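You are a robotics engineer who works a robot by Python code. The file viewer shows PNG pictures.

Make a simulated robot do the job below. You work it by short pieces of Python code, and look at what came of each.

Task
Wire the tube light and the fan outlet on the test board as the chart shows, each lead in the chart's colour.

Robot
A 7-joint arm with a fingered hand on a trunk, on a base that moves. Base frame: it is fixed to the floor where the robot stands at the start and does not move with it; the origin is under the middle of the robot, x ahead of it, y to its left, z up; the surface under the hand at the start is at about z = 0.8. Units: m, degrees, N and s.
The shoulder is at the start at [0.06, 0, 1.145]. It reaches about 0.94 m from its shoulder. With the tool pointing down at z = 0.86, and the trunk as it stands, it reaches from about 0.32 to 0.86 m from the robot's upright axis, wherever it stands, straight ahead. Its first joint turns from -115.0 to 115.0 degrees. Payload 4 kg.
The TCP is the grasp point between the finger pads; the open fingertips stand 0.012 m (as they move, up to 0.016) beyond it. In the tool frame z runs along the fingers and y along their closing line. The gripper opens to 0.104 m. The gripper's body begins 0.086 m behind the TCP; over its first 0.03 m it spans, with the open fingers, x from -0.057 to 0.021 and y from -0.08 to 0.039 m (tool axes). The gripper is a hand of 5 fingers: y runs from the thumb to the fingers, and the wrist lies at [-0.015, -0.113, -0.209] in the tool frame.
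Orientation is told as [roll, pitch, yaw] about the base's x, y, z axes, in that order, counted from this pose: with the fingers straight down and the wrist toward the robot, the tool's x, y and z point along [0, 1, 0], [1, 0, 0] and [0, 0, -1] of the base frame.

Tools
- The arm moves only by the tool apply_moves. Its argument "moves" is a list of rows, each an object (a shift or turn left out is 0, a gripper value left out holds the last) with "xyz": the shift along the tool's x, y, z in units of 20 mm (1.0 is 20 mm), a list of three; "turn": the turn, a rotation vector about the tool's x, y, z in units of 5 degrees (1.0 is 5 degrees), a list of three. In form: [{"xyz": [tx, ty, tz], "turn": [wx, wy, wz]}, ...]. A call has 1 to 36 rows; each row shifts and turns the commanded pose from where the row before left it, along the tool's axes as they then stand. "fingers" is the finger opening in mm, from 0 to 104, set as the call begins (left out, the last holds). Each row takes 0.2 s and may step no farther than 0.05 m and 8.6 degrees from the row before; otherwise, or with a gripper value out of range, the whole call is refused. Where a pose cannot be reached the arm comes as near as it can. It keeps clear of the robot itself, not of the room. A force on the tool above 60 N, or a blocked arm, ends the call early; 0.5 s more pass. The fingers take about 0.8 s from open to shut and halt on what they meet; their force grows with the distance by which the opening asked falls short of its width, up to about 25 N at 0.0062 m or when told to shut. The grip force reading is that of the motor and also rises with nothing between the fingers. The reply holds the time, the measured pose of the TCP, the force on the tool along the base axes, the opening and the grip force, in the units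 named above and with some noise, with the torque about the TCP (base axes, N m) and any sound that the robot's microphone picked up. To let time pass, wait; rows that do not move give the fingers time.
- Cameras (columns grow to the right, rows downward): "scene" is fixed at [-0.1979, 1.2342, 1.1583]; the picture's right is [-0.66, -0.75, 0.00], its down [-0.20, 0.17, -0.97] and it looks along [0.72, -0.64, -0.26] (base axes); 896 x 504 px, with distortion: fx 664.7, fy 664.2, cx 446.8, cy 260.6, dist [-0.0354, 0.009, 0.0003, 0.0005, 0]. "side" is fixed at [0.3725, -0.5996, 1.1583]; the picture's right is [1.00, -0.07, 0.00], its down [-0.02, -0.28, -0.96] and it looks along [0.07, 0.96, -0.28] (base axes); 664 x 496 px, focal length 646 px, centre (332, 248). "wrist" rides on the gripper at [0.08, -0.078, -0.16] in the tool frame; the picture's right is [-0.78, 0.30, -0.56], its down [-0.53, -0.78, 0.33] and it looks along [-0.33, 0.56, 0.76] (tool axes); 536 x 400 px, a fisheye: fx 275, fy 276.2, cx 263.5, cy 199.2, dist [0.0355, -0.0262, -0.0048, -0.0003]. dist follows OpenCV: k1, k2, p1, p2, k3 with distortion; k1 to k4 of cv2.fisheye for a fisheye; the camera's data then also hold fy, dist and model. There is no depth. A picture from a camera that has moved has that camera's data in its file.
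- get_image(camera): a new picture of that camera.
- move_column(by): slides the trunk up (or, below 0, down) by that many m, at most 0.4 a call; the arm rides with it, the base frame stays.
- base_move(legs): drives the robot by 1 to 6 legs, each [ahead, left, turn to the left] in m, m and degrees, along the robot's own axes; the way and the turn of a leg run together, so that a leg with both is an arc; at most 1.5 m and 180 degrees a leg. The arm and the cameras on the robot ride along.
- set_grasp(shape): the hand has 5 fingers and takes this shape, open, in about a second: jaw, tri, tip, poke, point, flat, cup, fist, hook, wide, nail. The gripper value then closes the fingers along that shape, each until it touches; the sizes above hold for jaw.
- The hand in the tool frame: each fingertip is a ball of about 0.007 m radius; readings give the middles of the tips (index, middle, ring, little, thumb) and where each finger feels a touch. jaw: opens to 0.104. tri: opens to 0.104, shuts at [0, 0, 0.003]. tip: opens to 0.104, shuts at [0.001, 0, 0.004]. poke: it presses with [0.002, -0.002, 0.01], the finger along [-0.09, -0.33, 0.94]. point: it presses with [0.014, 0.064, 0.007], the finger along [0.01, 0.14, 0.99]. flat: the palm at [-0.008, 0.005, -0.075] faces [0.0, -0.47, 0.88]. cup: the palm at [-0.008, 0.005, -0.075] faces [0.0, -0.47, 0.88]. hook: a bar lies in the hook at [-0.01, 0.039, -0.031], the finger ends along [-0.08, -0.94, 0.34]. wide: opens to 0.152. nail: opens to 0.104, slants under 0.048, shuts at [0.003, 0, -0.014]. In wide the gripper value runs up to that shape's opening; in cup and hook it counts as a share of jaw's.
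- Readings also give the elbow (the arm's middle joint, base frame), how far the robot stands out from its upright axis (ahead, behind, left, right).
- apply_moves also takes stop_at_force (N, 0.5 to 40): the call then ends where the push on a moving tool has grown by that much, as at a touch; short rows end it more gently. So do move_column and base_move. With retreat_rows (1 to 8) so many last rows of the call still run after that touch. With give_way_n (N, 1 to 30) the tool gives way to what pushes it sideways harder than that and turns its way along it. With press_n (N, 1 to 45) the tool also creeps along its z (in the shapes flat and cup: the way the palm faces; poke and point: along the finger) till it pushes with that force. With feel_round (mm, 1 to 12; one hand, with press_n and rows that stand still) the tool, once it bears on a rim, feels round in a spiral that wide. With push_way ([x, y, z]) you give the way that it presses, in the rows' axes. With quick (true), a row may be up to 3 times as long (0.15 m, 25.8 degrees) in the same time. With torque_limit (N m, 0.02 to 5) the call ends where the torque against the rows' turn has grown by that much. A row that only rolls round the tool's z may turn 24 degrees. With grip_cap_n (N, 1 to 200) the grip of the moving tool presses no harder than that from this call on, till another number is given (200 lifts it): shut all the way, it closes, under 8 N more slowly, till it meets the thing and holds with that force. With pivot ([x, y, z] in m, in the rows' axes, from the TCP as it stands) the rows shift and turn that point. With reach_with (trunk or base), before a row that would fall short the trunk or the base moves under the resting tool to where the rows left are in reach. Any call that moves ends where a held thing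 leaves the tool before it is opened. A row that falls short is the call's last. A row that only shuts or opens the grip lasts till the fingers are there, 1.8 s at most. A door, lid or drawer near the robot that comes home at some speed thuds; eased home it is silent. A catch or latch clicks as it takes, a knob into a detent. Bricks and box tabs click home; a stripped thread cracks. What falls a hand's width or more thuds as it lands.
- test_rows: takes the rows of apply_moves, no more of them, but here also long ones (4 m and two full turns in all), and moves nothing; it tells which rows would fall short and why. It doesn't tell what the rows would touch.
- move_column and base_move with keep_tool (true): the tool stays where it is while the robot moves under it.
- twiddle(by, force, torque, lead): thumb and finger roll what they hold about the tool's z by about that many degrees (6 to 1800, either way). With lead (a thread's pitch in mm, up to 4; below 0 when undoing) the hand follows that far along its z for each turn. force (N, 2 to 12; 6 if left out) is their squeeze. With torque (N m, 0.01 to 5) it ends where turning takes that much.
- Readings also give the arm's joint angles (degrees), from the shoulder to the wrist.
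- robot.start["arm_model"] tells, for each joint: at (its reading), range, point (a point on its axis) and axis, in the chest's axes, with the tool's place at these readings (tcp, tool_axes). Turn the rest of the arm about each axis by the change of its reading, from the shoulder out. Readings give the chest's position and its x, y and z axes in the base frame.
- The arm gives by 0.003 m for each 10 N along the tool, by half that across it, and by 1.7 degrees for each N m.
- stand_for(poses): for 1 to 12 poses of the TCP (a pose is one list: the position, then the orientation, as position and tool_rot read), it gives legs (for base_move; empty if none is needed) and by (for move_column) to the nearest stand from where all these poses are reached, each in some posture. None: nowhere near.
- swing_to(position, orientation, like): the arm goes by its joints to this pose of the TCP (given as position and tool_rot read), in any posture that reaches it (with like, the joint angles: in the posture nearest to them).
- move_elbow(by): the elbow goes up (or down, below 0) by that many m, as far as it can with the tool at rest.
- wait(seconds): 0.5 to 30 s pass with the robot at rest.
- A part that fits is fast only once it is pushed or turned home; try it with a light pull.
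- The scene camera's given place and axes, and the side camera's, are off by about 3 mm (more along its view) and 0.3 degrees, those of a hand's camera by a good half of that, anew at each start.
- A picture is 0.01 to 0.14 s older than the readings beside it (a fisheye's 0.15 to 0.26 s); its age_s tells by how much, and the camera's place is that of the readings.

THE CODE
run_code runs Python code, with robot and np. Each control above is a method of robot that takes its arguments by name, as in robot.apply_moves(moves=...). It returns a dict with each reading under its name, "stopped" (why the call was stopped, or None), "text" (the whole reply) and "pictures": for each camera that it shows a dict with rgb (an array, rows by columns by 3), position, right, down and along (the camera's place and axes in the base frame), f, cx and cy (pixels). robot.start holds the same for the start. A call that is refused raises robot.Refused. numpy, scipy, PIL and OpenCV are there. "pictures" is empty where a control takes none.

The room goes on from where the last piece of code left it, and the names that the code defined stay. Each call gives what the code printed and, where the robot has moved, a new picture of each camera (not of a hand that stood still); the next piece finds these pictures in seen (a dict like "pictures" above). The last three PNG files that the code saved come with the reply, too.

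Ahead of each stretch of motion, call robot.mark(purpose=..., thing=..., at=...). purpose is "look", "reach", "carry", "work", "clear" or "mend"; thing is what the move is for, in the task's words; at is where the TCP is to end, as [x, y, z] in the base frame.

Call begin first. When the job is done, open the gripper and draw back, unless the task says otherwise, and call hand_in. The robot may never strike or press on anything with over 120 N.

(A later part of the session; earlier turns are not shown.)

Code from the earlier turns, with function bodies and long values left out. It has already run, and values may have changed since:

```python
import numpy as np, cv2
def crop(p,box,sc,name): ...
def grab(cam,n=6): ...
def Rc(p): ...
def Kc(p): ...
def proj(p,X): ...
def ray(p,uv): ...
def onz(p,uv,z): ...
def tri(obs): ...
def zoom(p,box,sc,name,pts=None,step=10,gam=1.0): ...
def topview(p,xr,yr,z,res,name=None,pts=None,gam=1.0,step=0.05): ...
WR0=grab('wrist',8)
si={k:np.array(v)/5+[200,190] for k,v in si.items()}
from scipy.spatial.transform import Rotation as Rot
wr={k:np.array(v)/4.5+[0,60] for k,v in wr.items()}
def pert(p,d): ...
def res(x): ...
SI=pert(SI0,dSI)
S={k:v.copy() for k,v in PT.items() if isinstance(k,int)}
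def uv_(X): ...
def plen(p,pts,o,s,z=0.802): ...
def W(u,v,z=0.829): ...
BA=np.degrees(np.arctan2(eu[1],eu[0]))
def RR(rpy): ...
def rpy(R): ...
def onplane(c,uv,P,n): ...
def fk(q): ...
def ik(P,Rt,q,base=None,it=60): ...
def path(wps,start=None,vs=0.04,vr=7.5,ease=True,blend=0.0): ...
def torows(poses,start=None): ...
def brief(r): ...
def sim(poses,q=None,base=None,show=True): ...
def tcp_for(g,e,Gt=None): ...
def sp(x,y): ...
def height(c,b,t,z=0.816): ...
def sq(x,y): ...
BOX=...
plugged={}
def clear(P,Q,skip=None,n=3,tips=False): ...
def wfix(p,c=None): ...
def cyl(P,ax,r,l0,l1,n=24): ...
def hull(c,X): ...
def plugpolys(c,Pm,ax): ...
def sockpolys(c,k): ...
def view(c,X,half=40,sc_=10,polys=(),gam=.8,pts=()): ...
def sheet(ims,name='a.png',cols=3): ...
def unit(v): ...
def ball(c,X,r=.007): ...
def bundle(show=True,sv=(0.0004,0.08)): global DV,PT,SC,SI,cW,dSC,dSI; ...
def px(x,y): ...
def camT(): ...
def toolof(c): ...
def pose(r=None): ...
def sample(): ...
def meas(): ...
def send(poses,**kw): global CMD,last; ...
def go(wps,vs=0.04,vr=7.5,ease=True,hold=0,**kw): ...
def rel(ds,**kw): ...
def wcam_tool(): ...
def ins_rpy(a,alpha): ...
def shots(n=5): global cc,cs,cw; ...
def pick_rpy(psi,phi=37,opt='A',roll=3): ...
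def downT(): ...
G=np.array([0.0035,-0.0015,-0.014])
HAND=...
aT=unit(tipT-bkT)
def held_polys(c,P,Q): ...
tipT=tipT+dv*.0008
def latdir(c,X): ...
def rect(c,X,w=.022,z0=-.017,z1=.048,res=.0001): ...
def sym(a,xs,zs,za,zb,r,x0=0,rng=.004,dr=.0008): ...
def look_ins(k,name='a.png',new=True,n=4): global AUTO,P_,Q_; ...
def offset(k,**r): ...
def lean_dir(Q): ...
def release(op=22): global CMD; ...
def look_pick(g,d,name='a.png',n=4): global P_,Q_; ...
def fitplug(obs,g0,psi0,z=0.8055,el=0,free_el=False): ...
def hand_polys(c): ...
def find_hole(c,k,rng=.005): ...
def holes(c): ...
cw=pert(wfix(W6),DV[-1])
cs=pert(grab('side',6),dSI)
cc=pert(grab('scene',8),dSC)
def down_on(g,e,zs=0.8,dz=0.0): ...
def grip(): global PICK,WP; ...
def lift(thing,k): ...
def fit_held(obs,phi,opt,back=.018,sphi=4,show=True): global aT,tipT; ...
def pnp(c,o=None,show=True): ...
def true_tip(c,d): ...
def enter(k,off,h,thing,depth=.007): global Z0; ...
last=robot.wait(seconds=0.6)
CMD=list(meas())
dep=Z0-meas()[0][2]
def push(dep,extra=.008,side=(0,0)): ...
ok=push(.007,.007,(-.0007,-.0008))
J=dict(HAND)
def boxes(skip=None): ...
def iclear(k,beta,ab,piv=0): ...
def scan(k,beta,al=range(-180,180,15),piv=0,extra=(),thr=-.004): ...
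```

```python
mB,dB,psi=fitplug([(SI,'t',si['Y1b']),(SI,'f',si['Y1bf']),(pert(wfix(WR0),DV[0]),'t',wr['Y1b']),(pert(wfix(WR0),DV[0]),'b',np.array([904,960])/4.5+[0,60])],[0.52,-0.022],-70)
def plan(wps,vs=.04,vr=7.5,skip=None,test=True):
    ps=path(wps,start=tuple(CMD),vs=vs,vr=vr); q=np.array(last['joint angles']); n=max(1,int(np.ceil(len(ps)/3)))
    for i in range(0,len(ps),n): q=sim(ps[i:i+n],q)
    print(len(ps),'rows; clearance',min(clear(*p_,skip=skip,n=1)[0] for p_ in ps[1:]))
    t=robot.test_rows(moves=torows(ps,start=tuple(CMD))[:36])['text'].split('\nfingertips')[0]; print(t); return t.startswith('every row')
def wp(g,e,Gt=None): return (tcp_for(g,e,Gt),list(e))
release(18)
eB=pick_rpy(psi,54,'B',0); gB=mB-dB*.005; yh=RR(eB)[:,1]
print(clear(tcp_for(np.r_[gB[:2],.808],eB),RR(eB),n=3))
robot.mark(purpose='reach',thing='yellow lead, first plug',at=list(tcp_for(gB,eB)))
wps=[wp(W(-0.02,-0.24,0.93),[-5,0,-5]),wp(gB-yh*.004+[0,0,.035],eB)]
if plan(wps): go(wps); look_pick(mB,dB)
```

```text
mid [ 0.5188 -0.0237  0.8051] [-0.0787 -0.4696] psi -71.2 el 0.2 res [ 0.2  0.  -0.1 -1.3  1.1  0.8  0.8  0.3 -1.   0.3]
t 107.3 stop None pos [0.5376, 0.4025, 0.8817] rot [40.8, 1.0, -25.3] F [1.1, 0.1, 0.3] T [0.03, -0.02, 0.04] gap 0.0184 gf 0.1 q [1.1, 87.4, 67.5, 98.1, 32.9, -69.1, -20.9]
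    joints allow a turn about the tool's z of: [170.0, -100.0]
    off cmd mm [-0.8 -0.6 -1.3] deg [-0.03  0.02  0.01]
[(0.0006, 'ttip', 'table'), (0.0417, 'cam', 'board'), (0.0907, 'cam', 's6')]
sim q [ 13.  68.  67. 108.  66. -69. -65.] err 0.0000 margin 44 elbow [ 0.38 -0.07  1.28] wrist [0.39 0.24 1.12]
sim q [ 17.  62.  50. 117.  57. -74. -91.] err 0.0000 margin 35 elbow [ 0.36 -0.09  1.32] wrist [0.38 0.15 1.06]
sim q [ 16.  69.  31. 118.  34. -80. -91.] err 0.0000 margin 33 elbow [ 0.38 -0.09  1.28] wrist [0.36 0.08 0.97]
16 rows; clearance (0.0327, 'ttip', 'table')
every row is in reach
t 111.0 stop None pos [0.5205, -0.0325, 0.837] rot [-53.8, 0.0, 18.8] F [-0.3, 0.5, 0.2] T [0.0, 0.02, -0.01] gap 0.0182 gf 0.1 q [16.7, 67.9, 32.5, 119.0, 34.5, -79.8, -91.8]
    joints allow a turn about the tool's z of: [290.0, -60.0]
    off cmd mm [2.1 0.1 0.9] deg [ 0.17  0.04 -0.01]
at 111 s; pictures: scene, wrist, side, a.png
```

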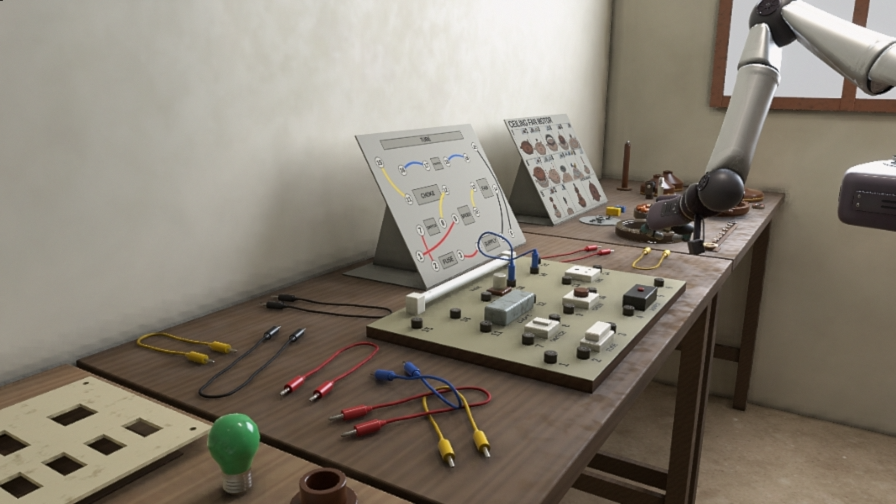

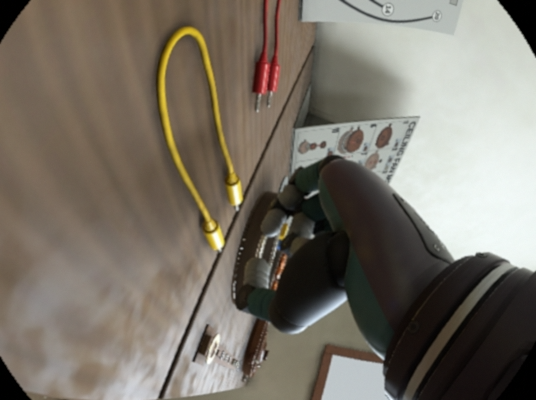

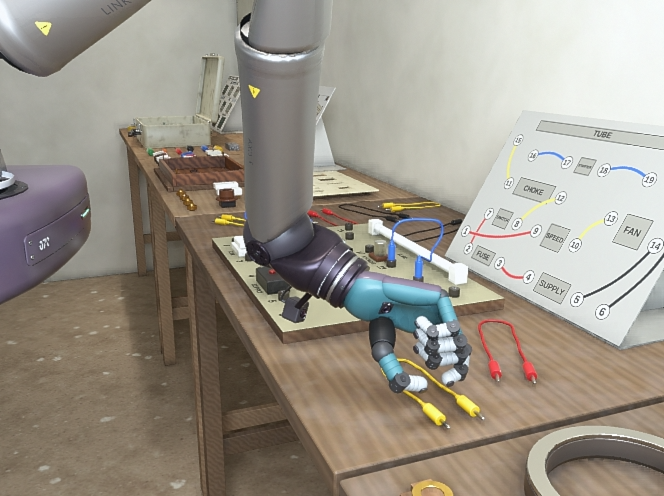

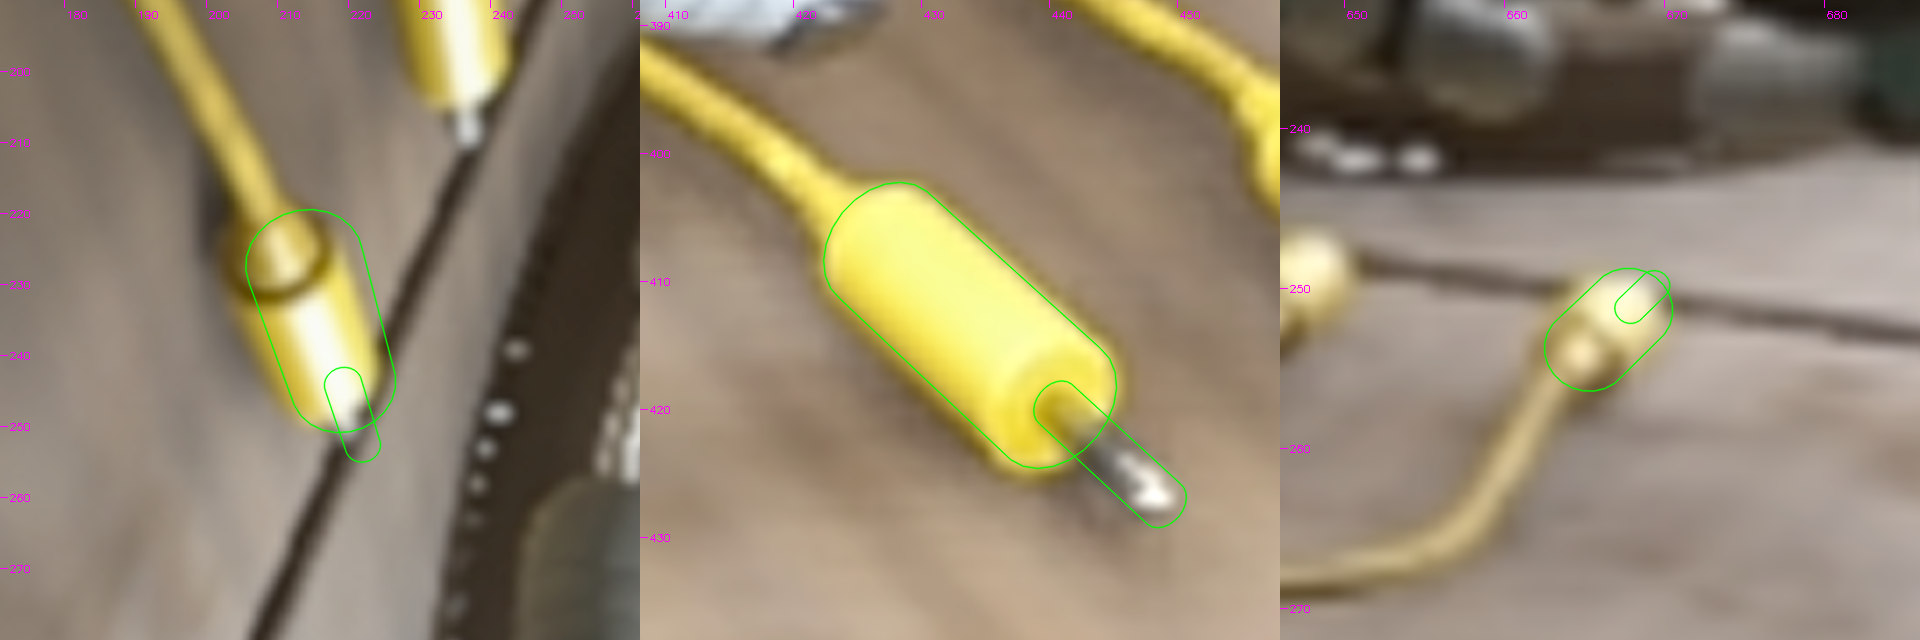

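```python
down_on(gB-yh*.0035,eB,dz=-.001)
rel([[0,0,0]]*2,press_n=3,push_way=downT())
shots(3); P_,Q_=meas(); print('G',P_+Q_@G); sheet([view(cs,gB+yh*.01,45,8),view(cw,(258,235),45,8)])
```

```text
t 112.6 stop None pos [0.5199, -0.0319, 0.8015] rot [-53.8, 0.0, 18.7] F [-0.3, 0.3, 1.4] T [0.02, 0.0, 0.0] gap 0.0179 gf 0.1 q [15.3, 74.2, 30.1, 115.4, 31.3, -81.4, -89.8]
    touch: [-, -, -, -, [0.0085, -0.0121, -0.0068]]
    joints allow a turn about the tool's z of: [290.0, -60.0]
    off cmd mm [ 0.1  0.1 -0.7] deg [ 0.19  0.03 -0.07]
t 113.3 stop None pos [0.52, -0.0324, 0.8011] rot [-53.8, -0.1, 18.8] F [-0.6, 0.4, 1.8] T [0.1, -0.08, 0.03] gap 0.0185 gf 0.1 q [15.3, 74.2, 30.0, 115.3, 31.2, -81.4, -89.7]
    mean force: [-0.42, 0.73, 0.77]
    touch: [[0.0033, 0.0413, -0.0234], -, -, -, -]
    joints allow a turn about the tool's z of: [290.0, -60.0]
G [ 0.5146 -0.0204  0.8063]
at 113 s; pictures: scene, wrist, side, a.png
```

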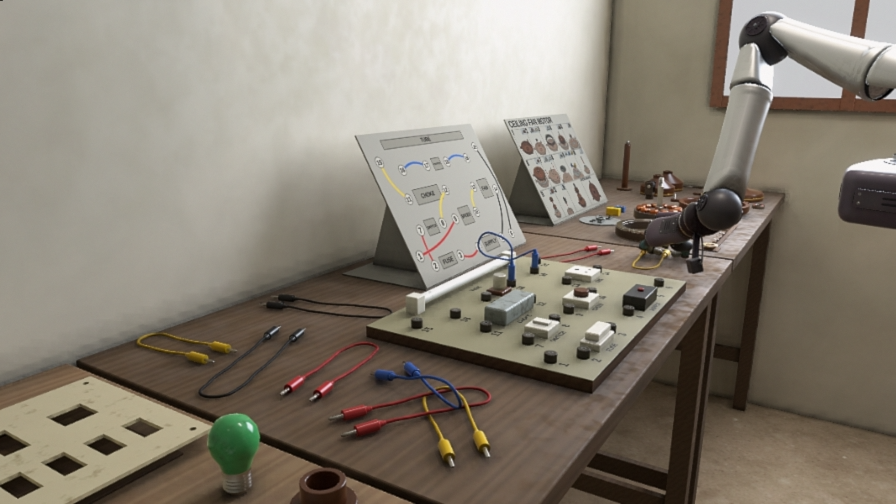

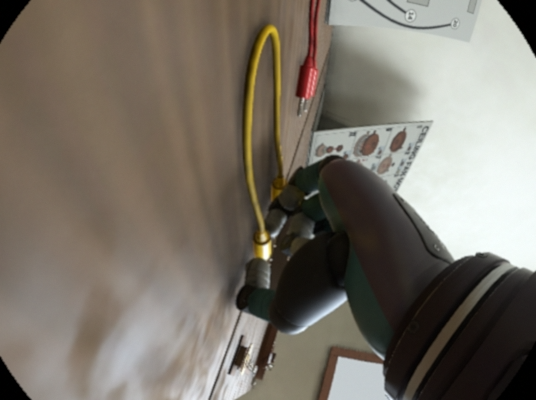

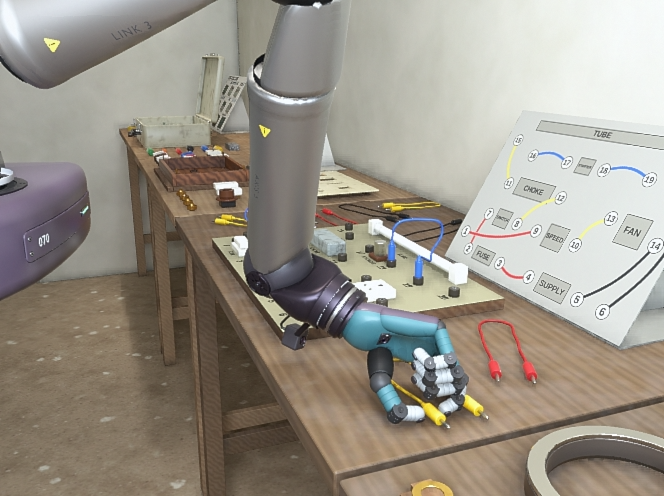

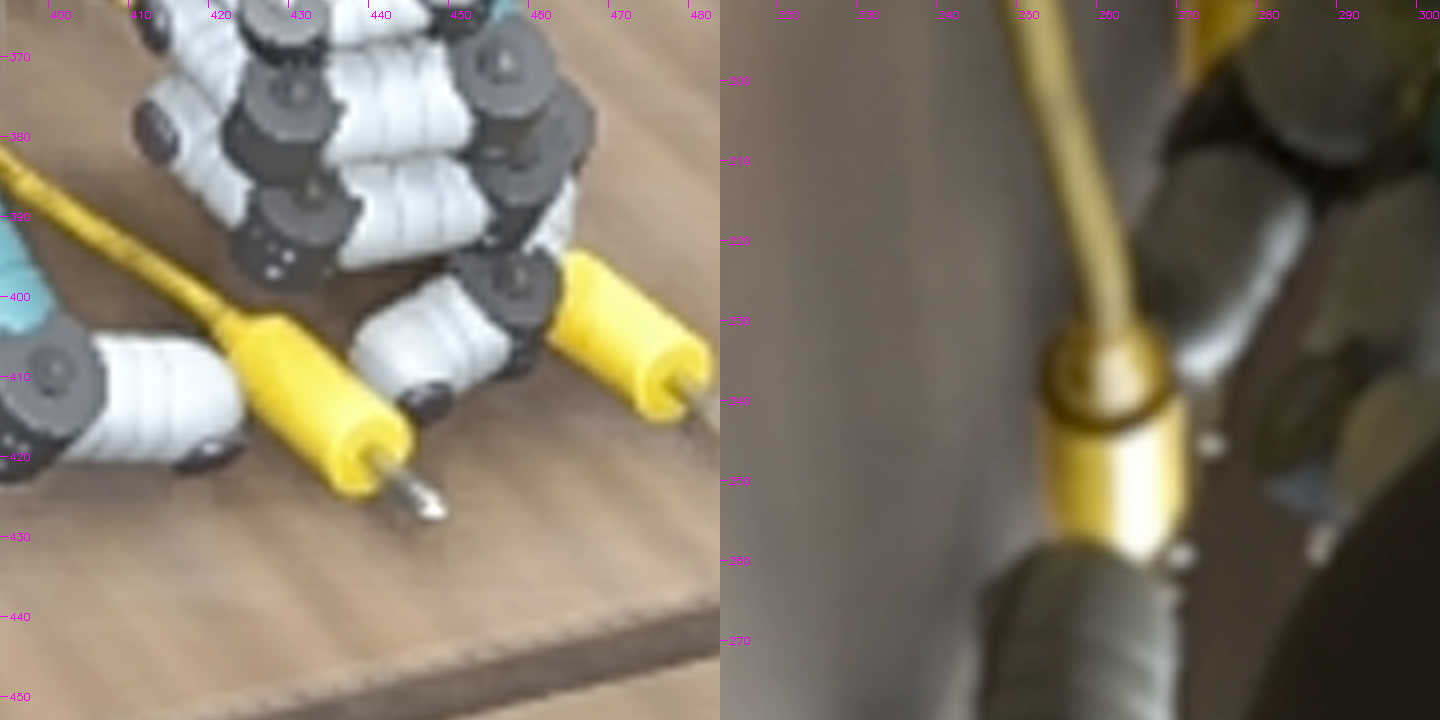

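```python
def shut(side=np.zeros(3)):
    global PICK
    rel([side/2,side/2]+[[0,0,0]]*3,press_n=3,push_way=downT(),fingers=0,grip_cap_n=5)
    PICK=meas(); print('G at pick',PICK[0]+PICK[1]@G)
shut(yh*.0015)
lift('yellow lead, first plug to socket 13',13)
shots(4); P_,Q_=meas(); X=P_+Q_@G
sheet([view(cs,X,25,13),view(cw,X,30,10.8),view(cc,X,15,21.6)])
```

```text
t 115.0 stop None pos [0.521, -0.0329, 0.8021] rot [-53.8, -0.1, 18.7] F [0.2, -1.9, 3.5] T [0.02, -0.01, 0.02] gap 0.0082 gf 4.7 q [15.3, 74.2, 30.0, 115.1, 31.3, -81.2, -89.9]
    mean force: [0.34, -0.6, 2.89]
    touch: [[0.0049, 0.0052, -0.0086], -, -, -, [0.003, -0.0063, -0.0144]]
    joints allow a turn about the tool's z of: [290.0, -60.0]
G at pick [ 0.5153 -0.0209  0.8073]
t 116.1 stop None pos [0.5203, -0.0321, 0.8195] rot [-53.8, 0.0, 18.7] F [0.7, -0.1, 0.1] T [0.02, 0.0, 0.01] gap 0.0072 gf 3.2 q [15.7, 71.0, 31.0, 117.2, 33.0, -80.6, -90.6]
    touch: [[0.0043, 0.0041, -0.0119], -, -, -, [0.0041, -0.0073, -0.0135]]
    joints allow a turn about the tool's z of: [290.0, -60.0]
    off cmd mm [-0.5  0.7 -1.7] deg [0.01 0.13 0.  ]
t 117.3 stop None pos [0.52, -0.0328, 0.8364] rot [-53.8, 0.0, 18.7] F [-0.1, 0.6, -0.6] T [-0.03, 0.0, -0.03] gap 0.0056 gf 8.2 q [16.1, 68.2, 31.9, 118.8, 34.5, -79.8, -91.2]
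    touch: [[0.0018, 0.0044, -0.0088], -, -, -, [0.0018, -0.0065, -0.0098]]
    joints allow a turn about the tool's z of: [290.0, -60.0]
    off cmd mm [-0.7 -0.3 -0.1] deg [0.02 0.08 0.02]
at 118 s; pictures: scene, wrist, side, a.png
```

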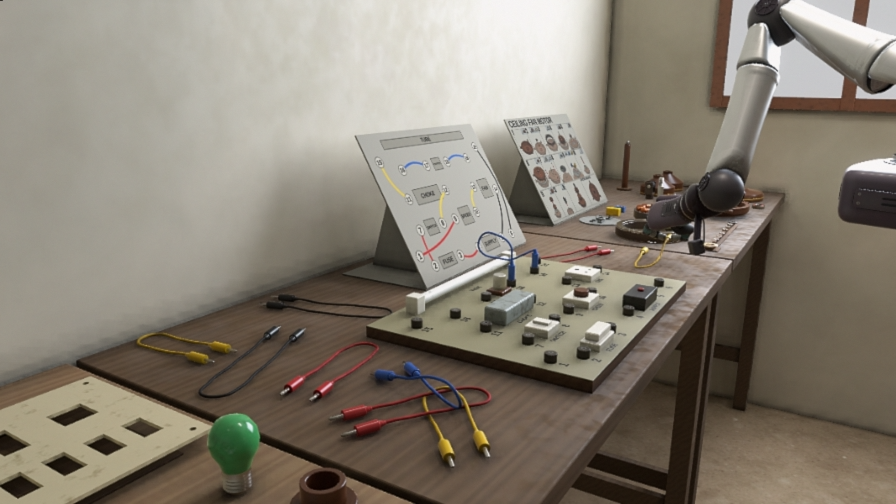

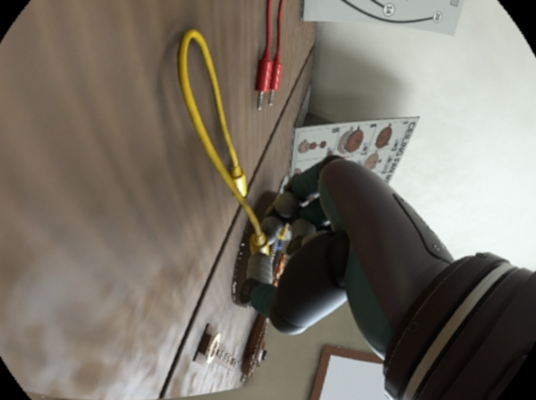

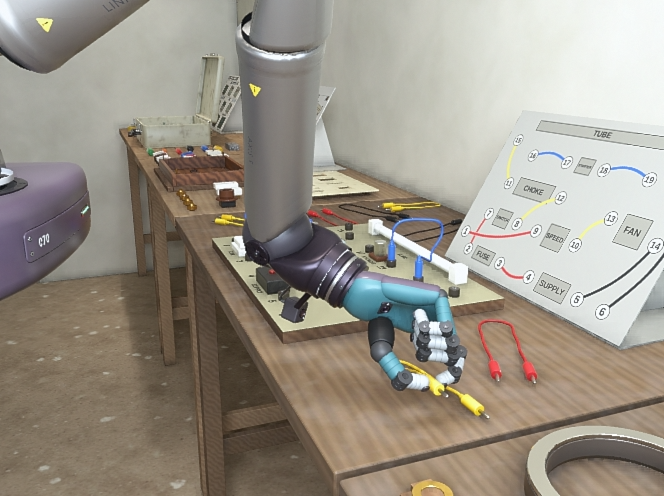

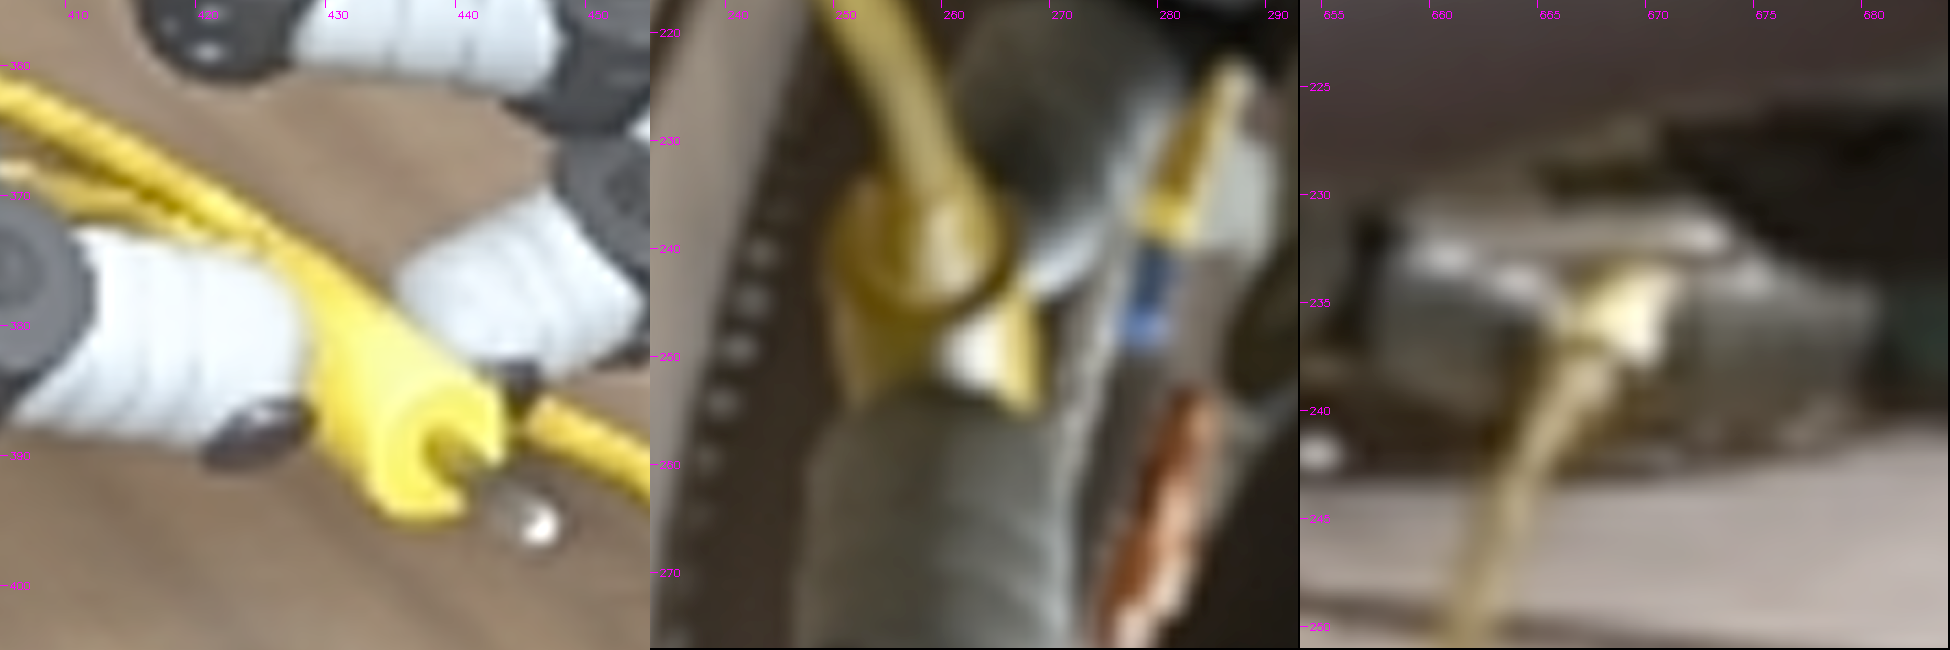

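```python
fit_held([(cs,'t',(446.7,395.7)),(cs,'f',(438.6,389.8)),('w','b',(258,239.2))],54,'B')
eI=ins_rpy(aT,BA-113); print(eI)
wps=[wp(W(-0.05,-0.36,0.90),[-20,0,-22]),wp(W(-0.02,-0.22,0.905),[20,0,-75]),wp(S[13]+[0.002,-0.02,.022],eI,tipT),wp(S[13]+[0,0,.008],eI,tipT)]
if plan(wps,vs=.025,vr=6.5,skip=13): go(wps,vs=.025,vr=6.5); look_ins(13,n=6)
```

```text
phi 50.0 yaw -2.1 h,y,back,kin mm [ 2.8  0.4 16.7 -0.2 -0.1 -0.3] res [ 0.1  0.6  0.  -0.7 -0.2  0.3]
[ 39.958   -2.0652 -96.19  ]
sim q [ 18.  65.  58. 107.  75. -81. -73.] err 0.0000 margin 34 elbow [ 0.36 -0.1   1.29] wrist [0.43 0.18 1.09]
sim q [  2.  73.  64.  99.  80. -94. -10.] err 0.0000 margin 21 elbow [ 0.39 -0.01  1.25] wrist [0.4  0.3  1.09]
sim q [ -29.   87.   58.   66.   79. -109.   22.] err 0.0001 margin 6 elbow [0.37 0.17 1.17] wrist [0.37 0.48 1.  ]
26 rows; clearance (0.0275, 'ringPIP', 'fan')
every row is in reach
t 123.7 stop None pos [0.4996, 0.3446, 0.8528] rot [39.8, -2.3, -95.9] F [0.0, 0.8, 0.2] T [0.0, 0.02, 0.01] gap 0.0053 gf 8.0 q [-33.3, 81.1, 45.8, 66.8, 90.9, -101.3, 22.6]
    touch: [[0.0034, 0.0039, -0.0088], -, -, -, [0.0022, -0.0065, -0.0103]]
    joints allow a turn about the tool's z of: [170.0, -360.0]
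    off cmd mm [ 1.6  0.6 -2.9] deg [-0.27  0.2   0.3 ]
w socket 1.4  body -1.0 (pred -1.7)  pin 2.3 (pred -1.7) l [-0.95 -0.3 ]
s socket -0.2  body 3.4 (pred 1.5)  pin 0.2 (pred 1.5) l [ 0.99 -0.13]
c socket 0.1  body -1.5 (pred -1.6)  pin -2.1 (pred -1.6) l [-0.79 -0.62]
pred tip-socket mm [1.5 0.5 5.1] axis [-0.004 -0.005 -1.   ]
at 124 s; pictures: scene, wrist, side, a.png
```

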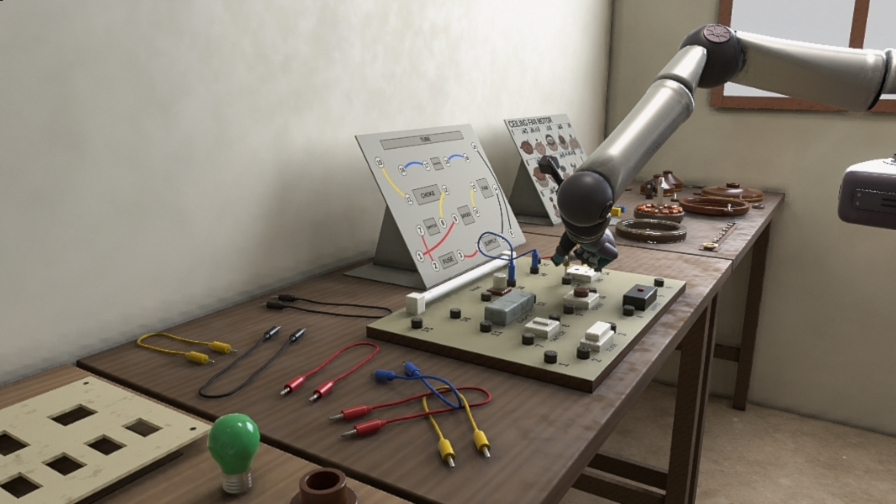

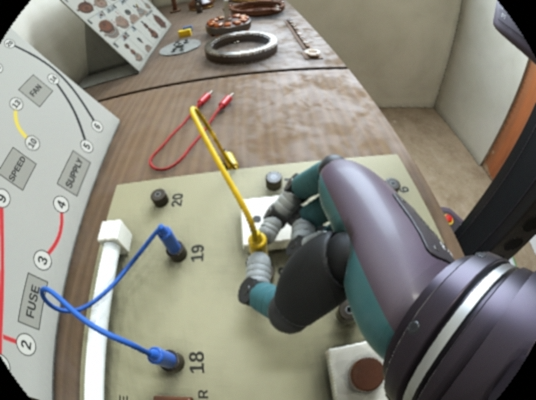

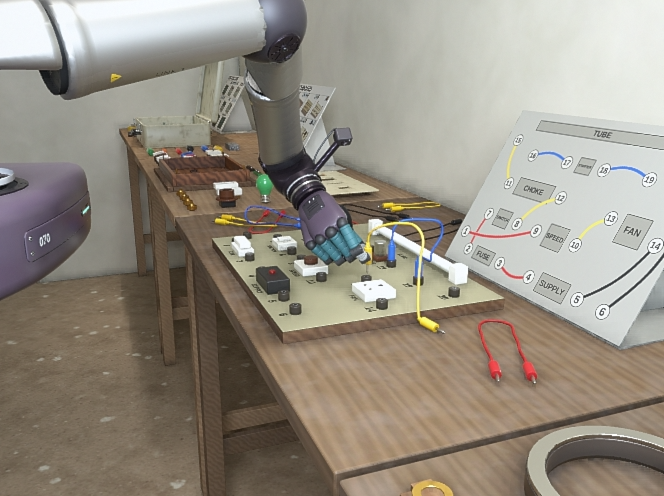

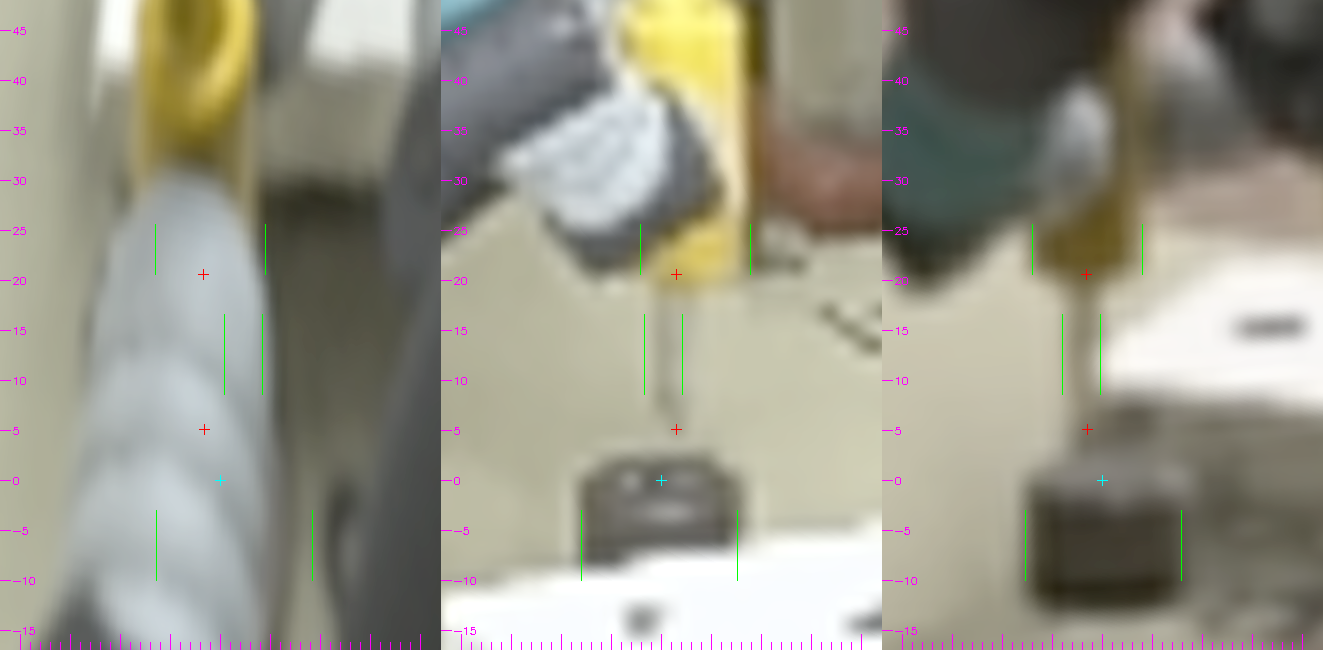

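```python
def enter(k,off,h,thing,depth=.007):
    global Z0
    robot.mark(purpose='work',thing=thing,at=list(CMD[0]-off+[0,0,-h-.02]))
    Z0=meas()[0][2]-h; a=max(0,min(.005,h-.003)); n=int(np.ceil((h-a+depth)/.003))
    rel([-off*.8+[0,0,-a/2],-off*.2+[0,0,-a/2]]+[[0,0,-(h-a+depth)/n]]*n+[[0,0,0]],stop_at_force=4.5)
    dep=Z0-meas()[0][2]; print('depth mm %.1f'%(dep*1000)); return dep
def pivot(deg,dz=.001,n=2):
    P,Q=CMD; sg=-np.sign(aT[0]); g=P+Q@G; ps=[]
    for i in range(1,n+1):
        Q2=Q@Rot.from_rotvec([0,-sg*np.radians(deg)*i/n,0]).as_matrix(); ps.append((g+[0,0,-dz*i/n]-Q2@G,Q2))
    print('pivot to',rpy(Q2)); return send(ps+[ps[-1]]*2,stop_at_force=8)
off=offset(13,s=0.6,c=-2.2)
dep=enter(13,off,.0055,'yellow lead, plug into socket 13')
if dep>.005: pivot(6)
look_ins(13)
```

```text
offset mm [0.96 1.98] resid [ 0.07  0.1  -0.09  0.22]
t 125.7 stop None pos [0.4978, 0.3437, 0.8422] rot [39.7, -2.3, -95.9] F [0.3, 0.1, 3.0] T [0.01, 0.01, -0.01] gap 0.0054 gf 18.0 q [-33.5, 82.3, 45.4, 66.5, 90.4, -100.6, 23.2]
    touch: [[0.0018, 0.0042, -0.0089], -, -, -, [0.0018, -0.0078, -0.0095]]
    joints allow a turn about the tool's z of: [170.0, -360.0]
    off cmd mm [0.2 1.7 0.7] deg [-0.09  0.11  0.18]
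depth mm 4.9
w socket -1.4  body 1.1 (pred -0.0)  pin 3.7 (pred 0.0) l [-0.95 -0.32]
s socket -0.2  body -0.7 (pred 0.0)  pin -0.7 (pred -0.0) l [ 0.99 -0.13]
c socket 0.1  body -0.2 (pred 0.0)  pin -2.6 (pred 0.1) l [-0.79 -0.62]
pred tip-socket mm [-0.  -0.1 -5.3] axis [-0.004 -0.004 -1.   ]
at 126 s; pictures: scene, wrist, side, a.png
```

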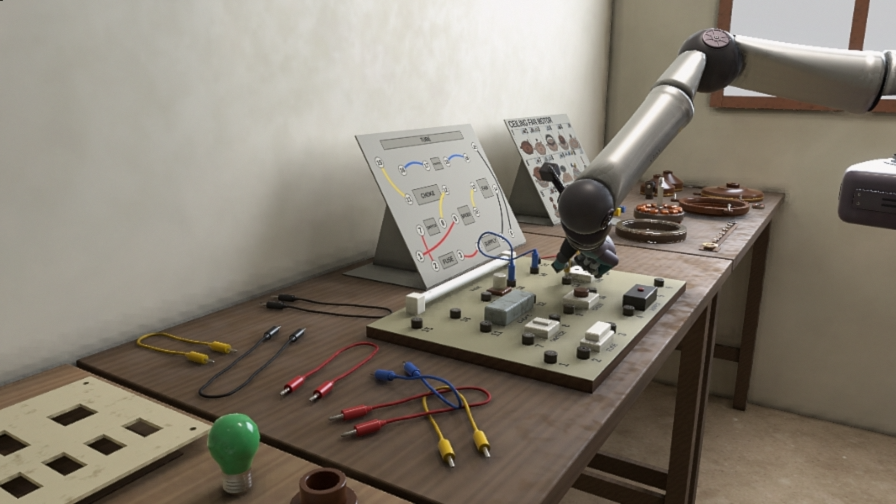

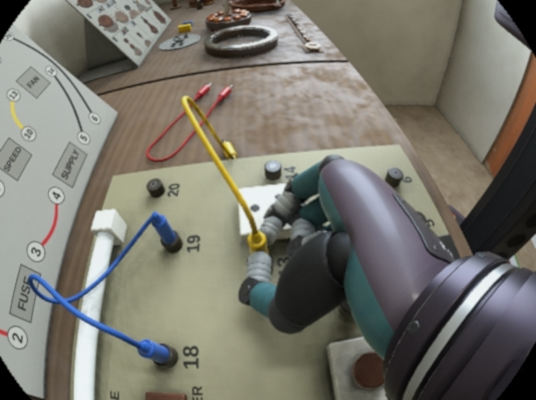

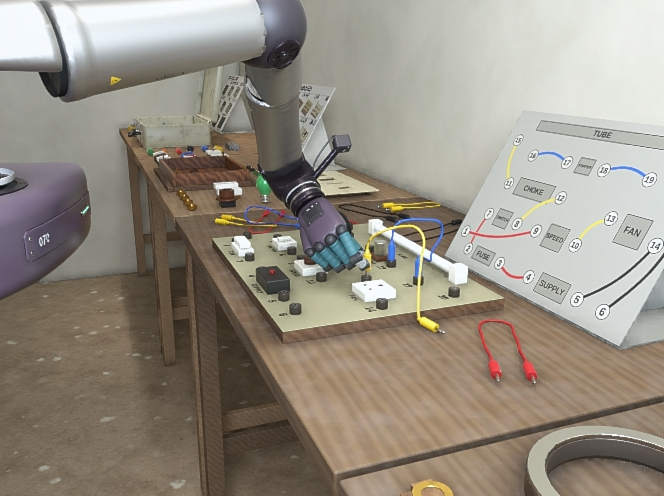

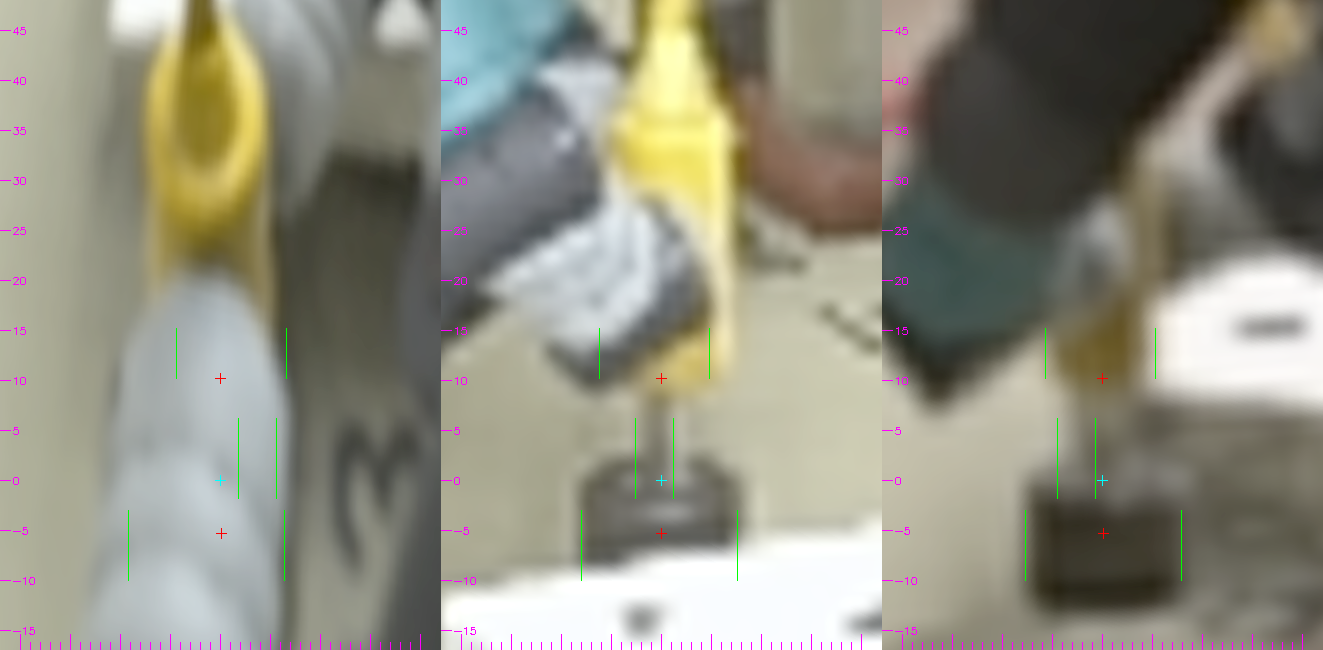

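```python
CMD[0]=CMD[0]+[-.0007,0,0]
pivot(6,.002)
ok=push(.007,.007); print(ok)
look_ins(13)
```

```text
pivot to [ 33.8721  -2.209  -96.0361]
t 126.9 stop None pos [0.4956, 0.3421, 0.839] rot [34.3, -2.2, -96.2] F [1.6, 0.0, 2.7] T [0.01, 0.01, 0.0] gap 0.0054 gf 18.0 q [-32.0, 82.2, 47.3, 65.4, 92.8, -100.1, 18.6]
    mean force: [1.04, 0.76, 2.12]
    touch: [[0.003, 0.0038, -0.0085], -, -, -, [0.0026, -0.0067, -0.0092]]
    joints allow a turn about the tool's z of: [170.0, -360.0]
    off cmd mm [ 0.1  0.4 -0.2] deg [-0.01 -0.38 -0.1 ]
t 129.3 stop None pos [0.4945, 0.3439, 0.8304] rot [34.5, -2.2, -96.1] F [-0.1, -2.3, 16.5] T [0.08, 0.06, 0.01] gap 0.006 gf 25.2 q [-32.5, 83.4, 46.9, 64.3, 92.3, -99.7, 18.8]
    touch: [[0.0031, 0.0048, -0.0075], -, -, -, [0.0041, -0.0075, -0.0086]]
    joints allow a turn about the tool's z of: [170.0, -360.0]
    heard: snap
    off cmd mm [-0.6  1.5  7.1] deg [-0.02 -0.67 -0.04]
depth mm 16.6
True
w socket 1.7  body 1.0 (pred 3.1)  pin 8.5 (pred 3.8) l [-0.98 -0.18]
s socket -0.2  body -5.7 (pred -3.1)  pin -5.5 (pred -3.9) l [ 0.99 -0.13]
c socket 0.1  body 0.2 (pred 2.5)  pin 6.8 (pred 3.1) l [-0.79 -0.62]
pred tip-socket mm [ -4.6   0.1 -16.6] axis [-0.094  0.009 -0.996]
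at 129 s; pictures: scene, wrist, side, a.png
```

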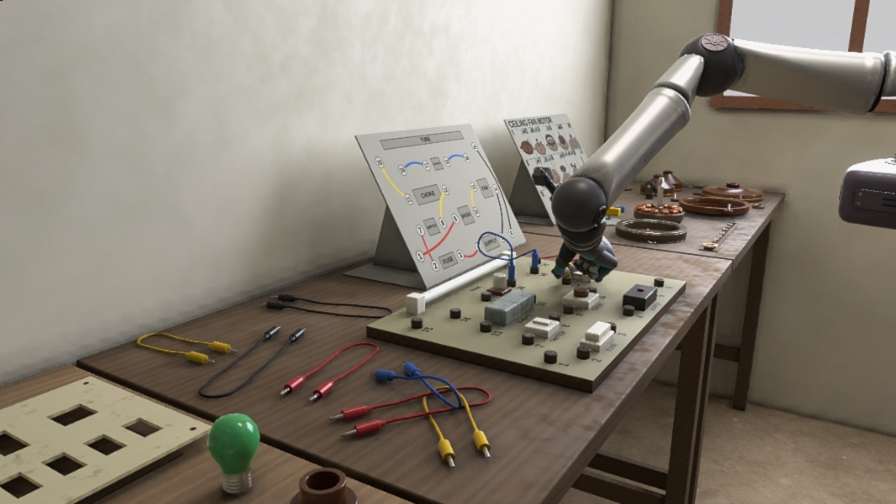

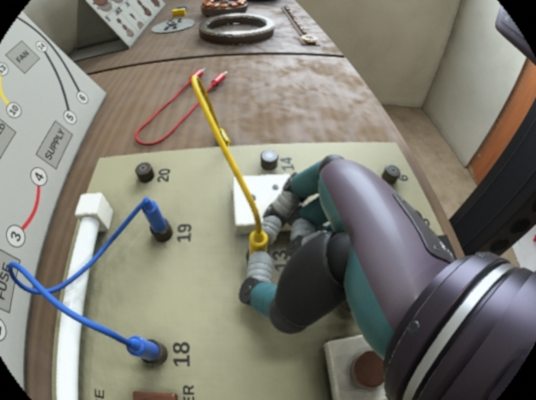

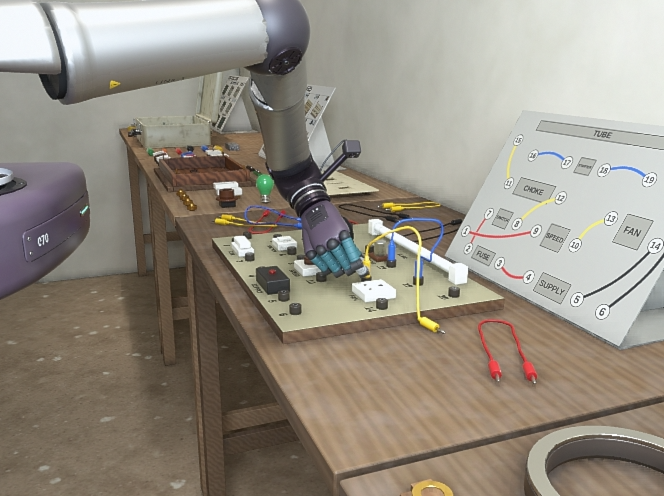

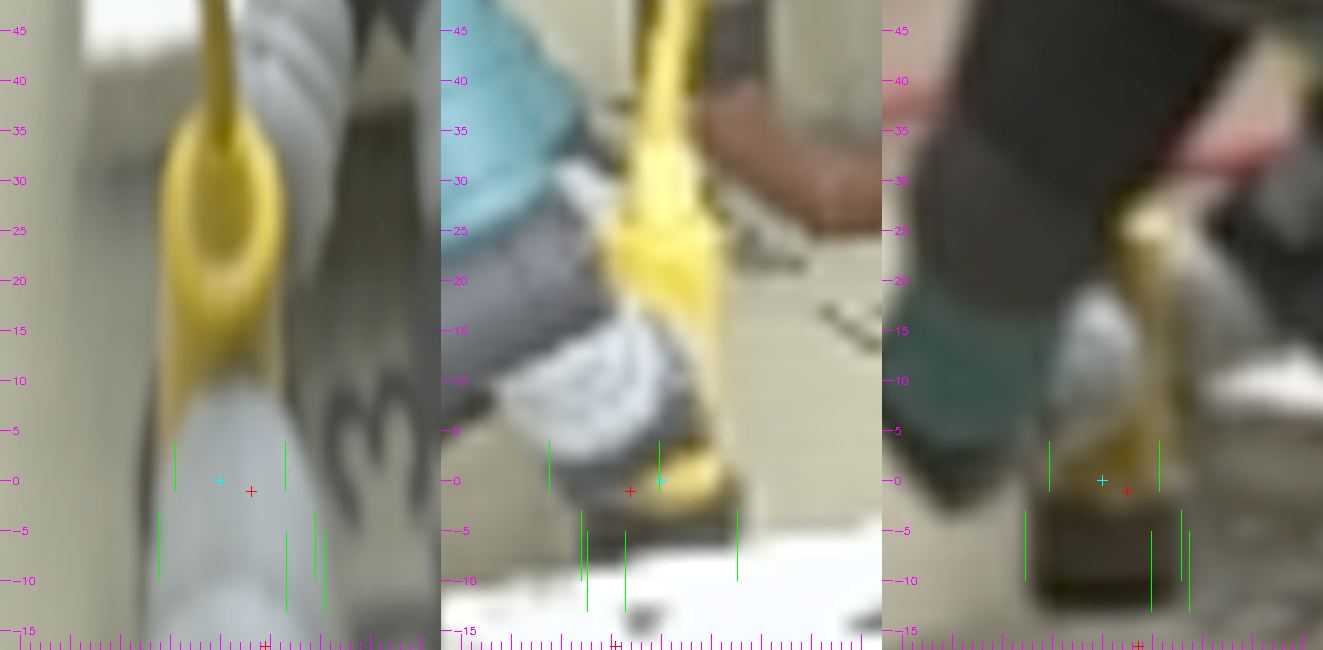

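```python
plugged[13]='yellow'
release(22)
shots(5); P_,Q_=meas()
sheet([view(cs,(405,280),65,7),view(cc,(590,245),45,10)],'a.png')
```

```text
t 131.1 stop None pos [0.4669, 0.3481, 0.8824] rot [34.1, -2.2, -95.9] F [0.3, -0.6, 0.3] T [-0.02, -0.01, -0.03] gap 0.0228 gf 0.1 q [-33.3, 75.4, 46.7, 71.4, 98.9, -101.8, 20.8]
    joints allow a turn about the tool's z of: [140.0, -360.0]
    off cmd mm [ 0.8  0.9 -0.3] deg [-0.06 -0.17  0.13]
at 131 s; pictures: scene, wrist, side, a.png
```

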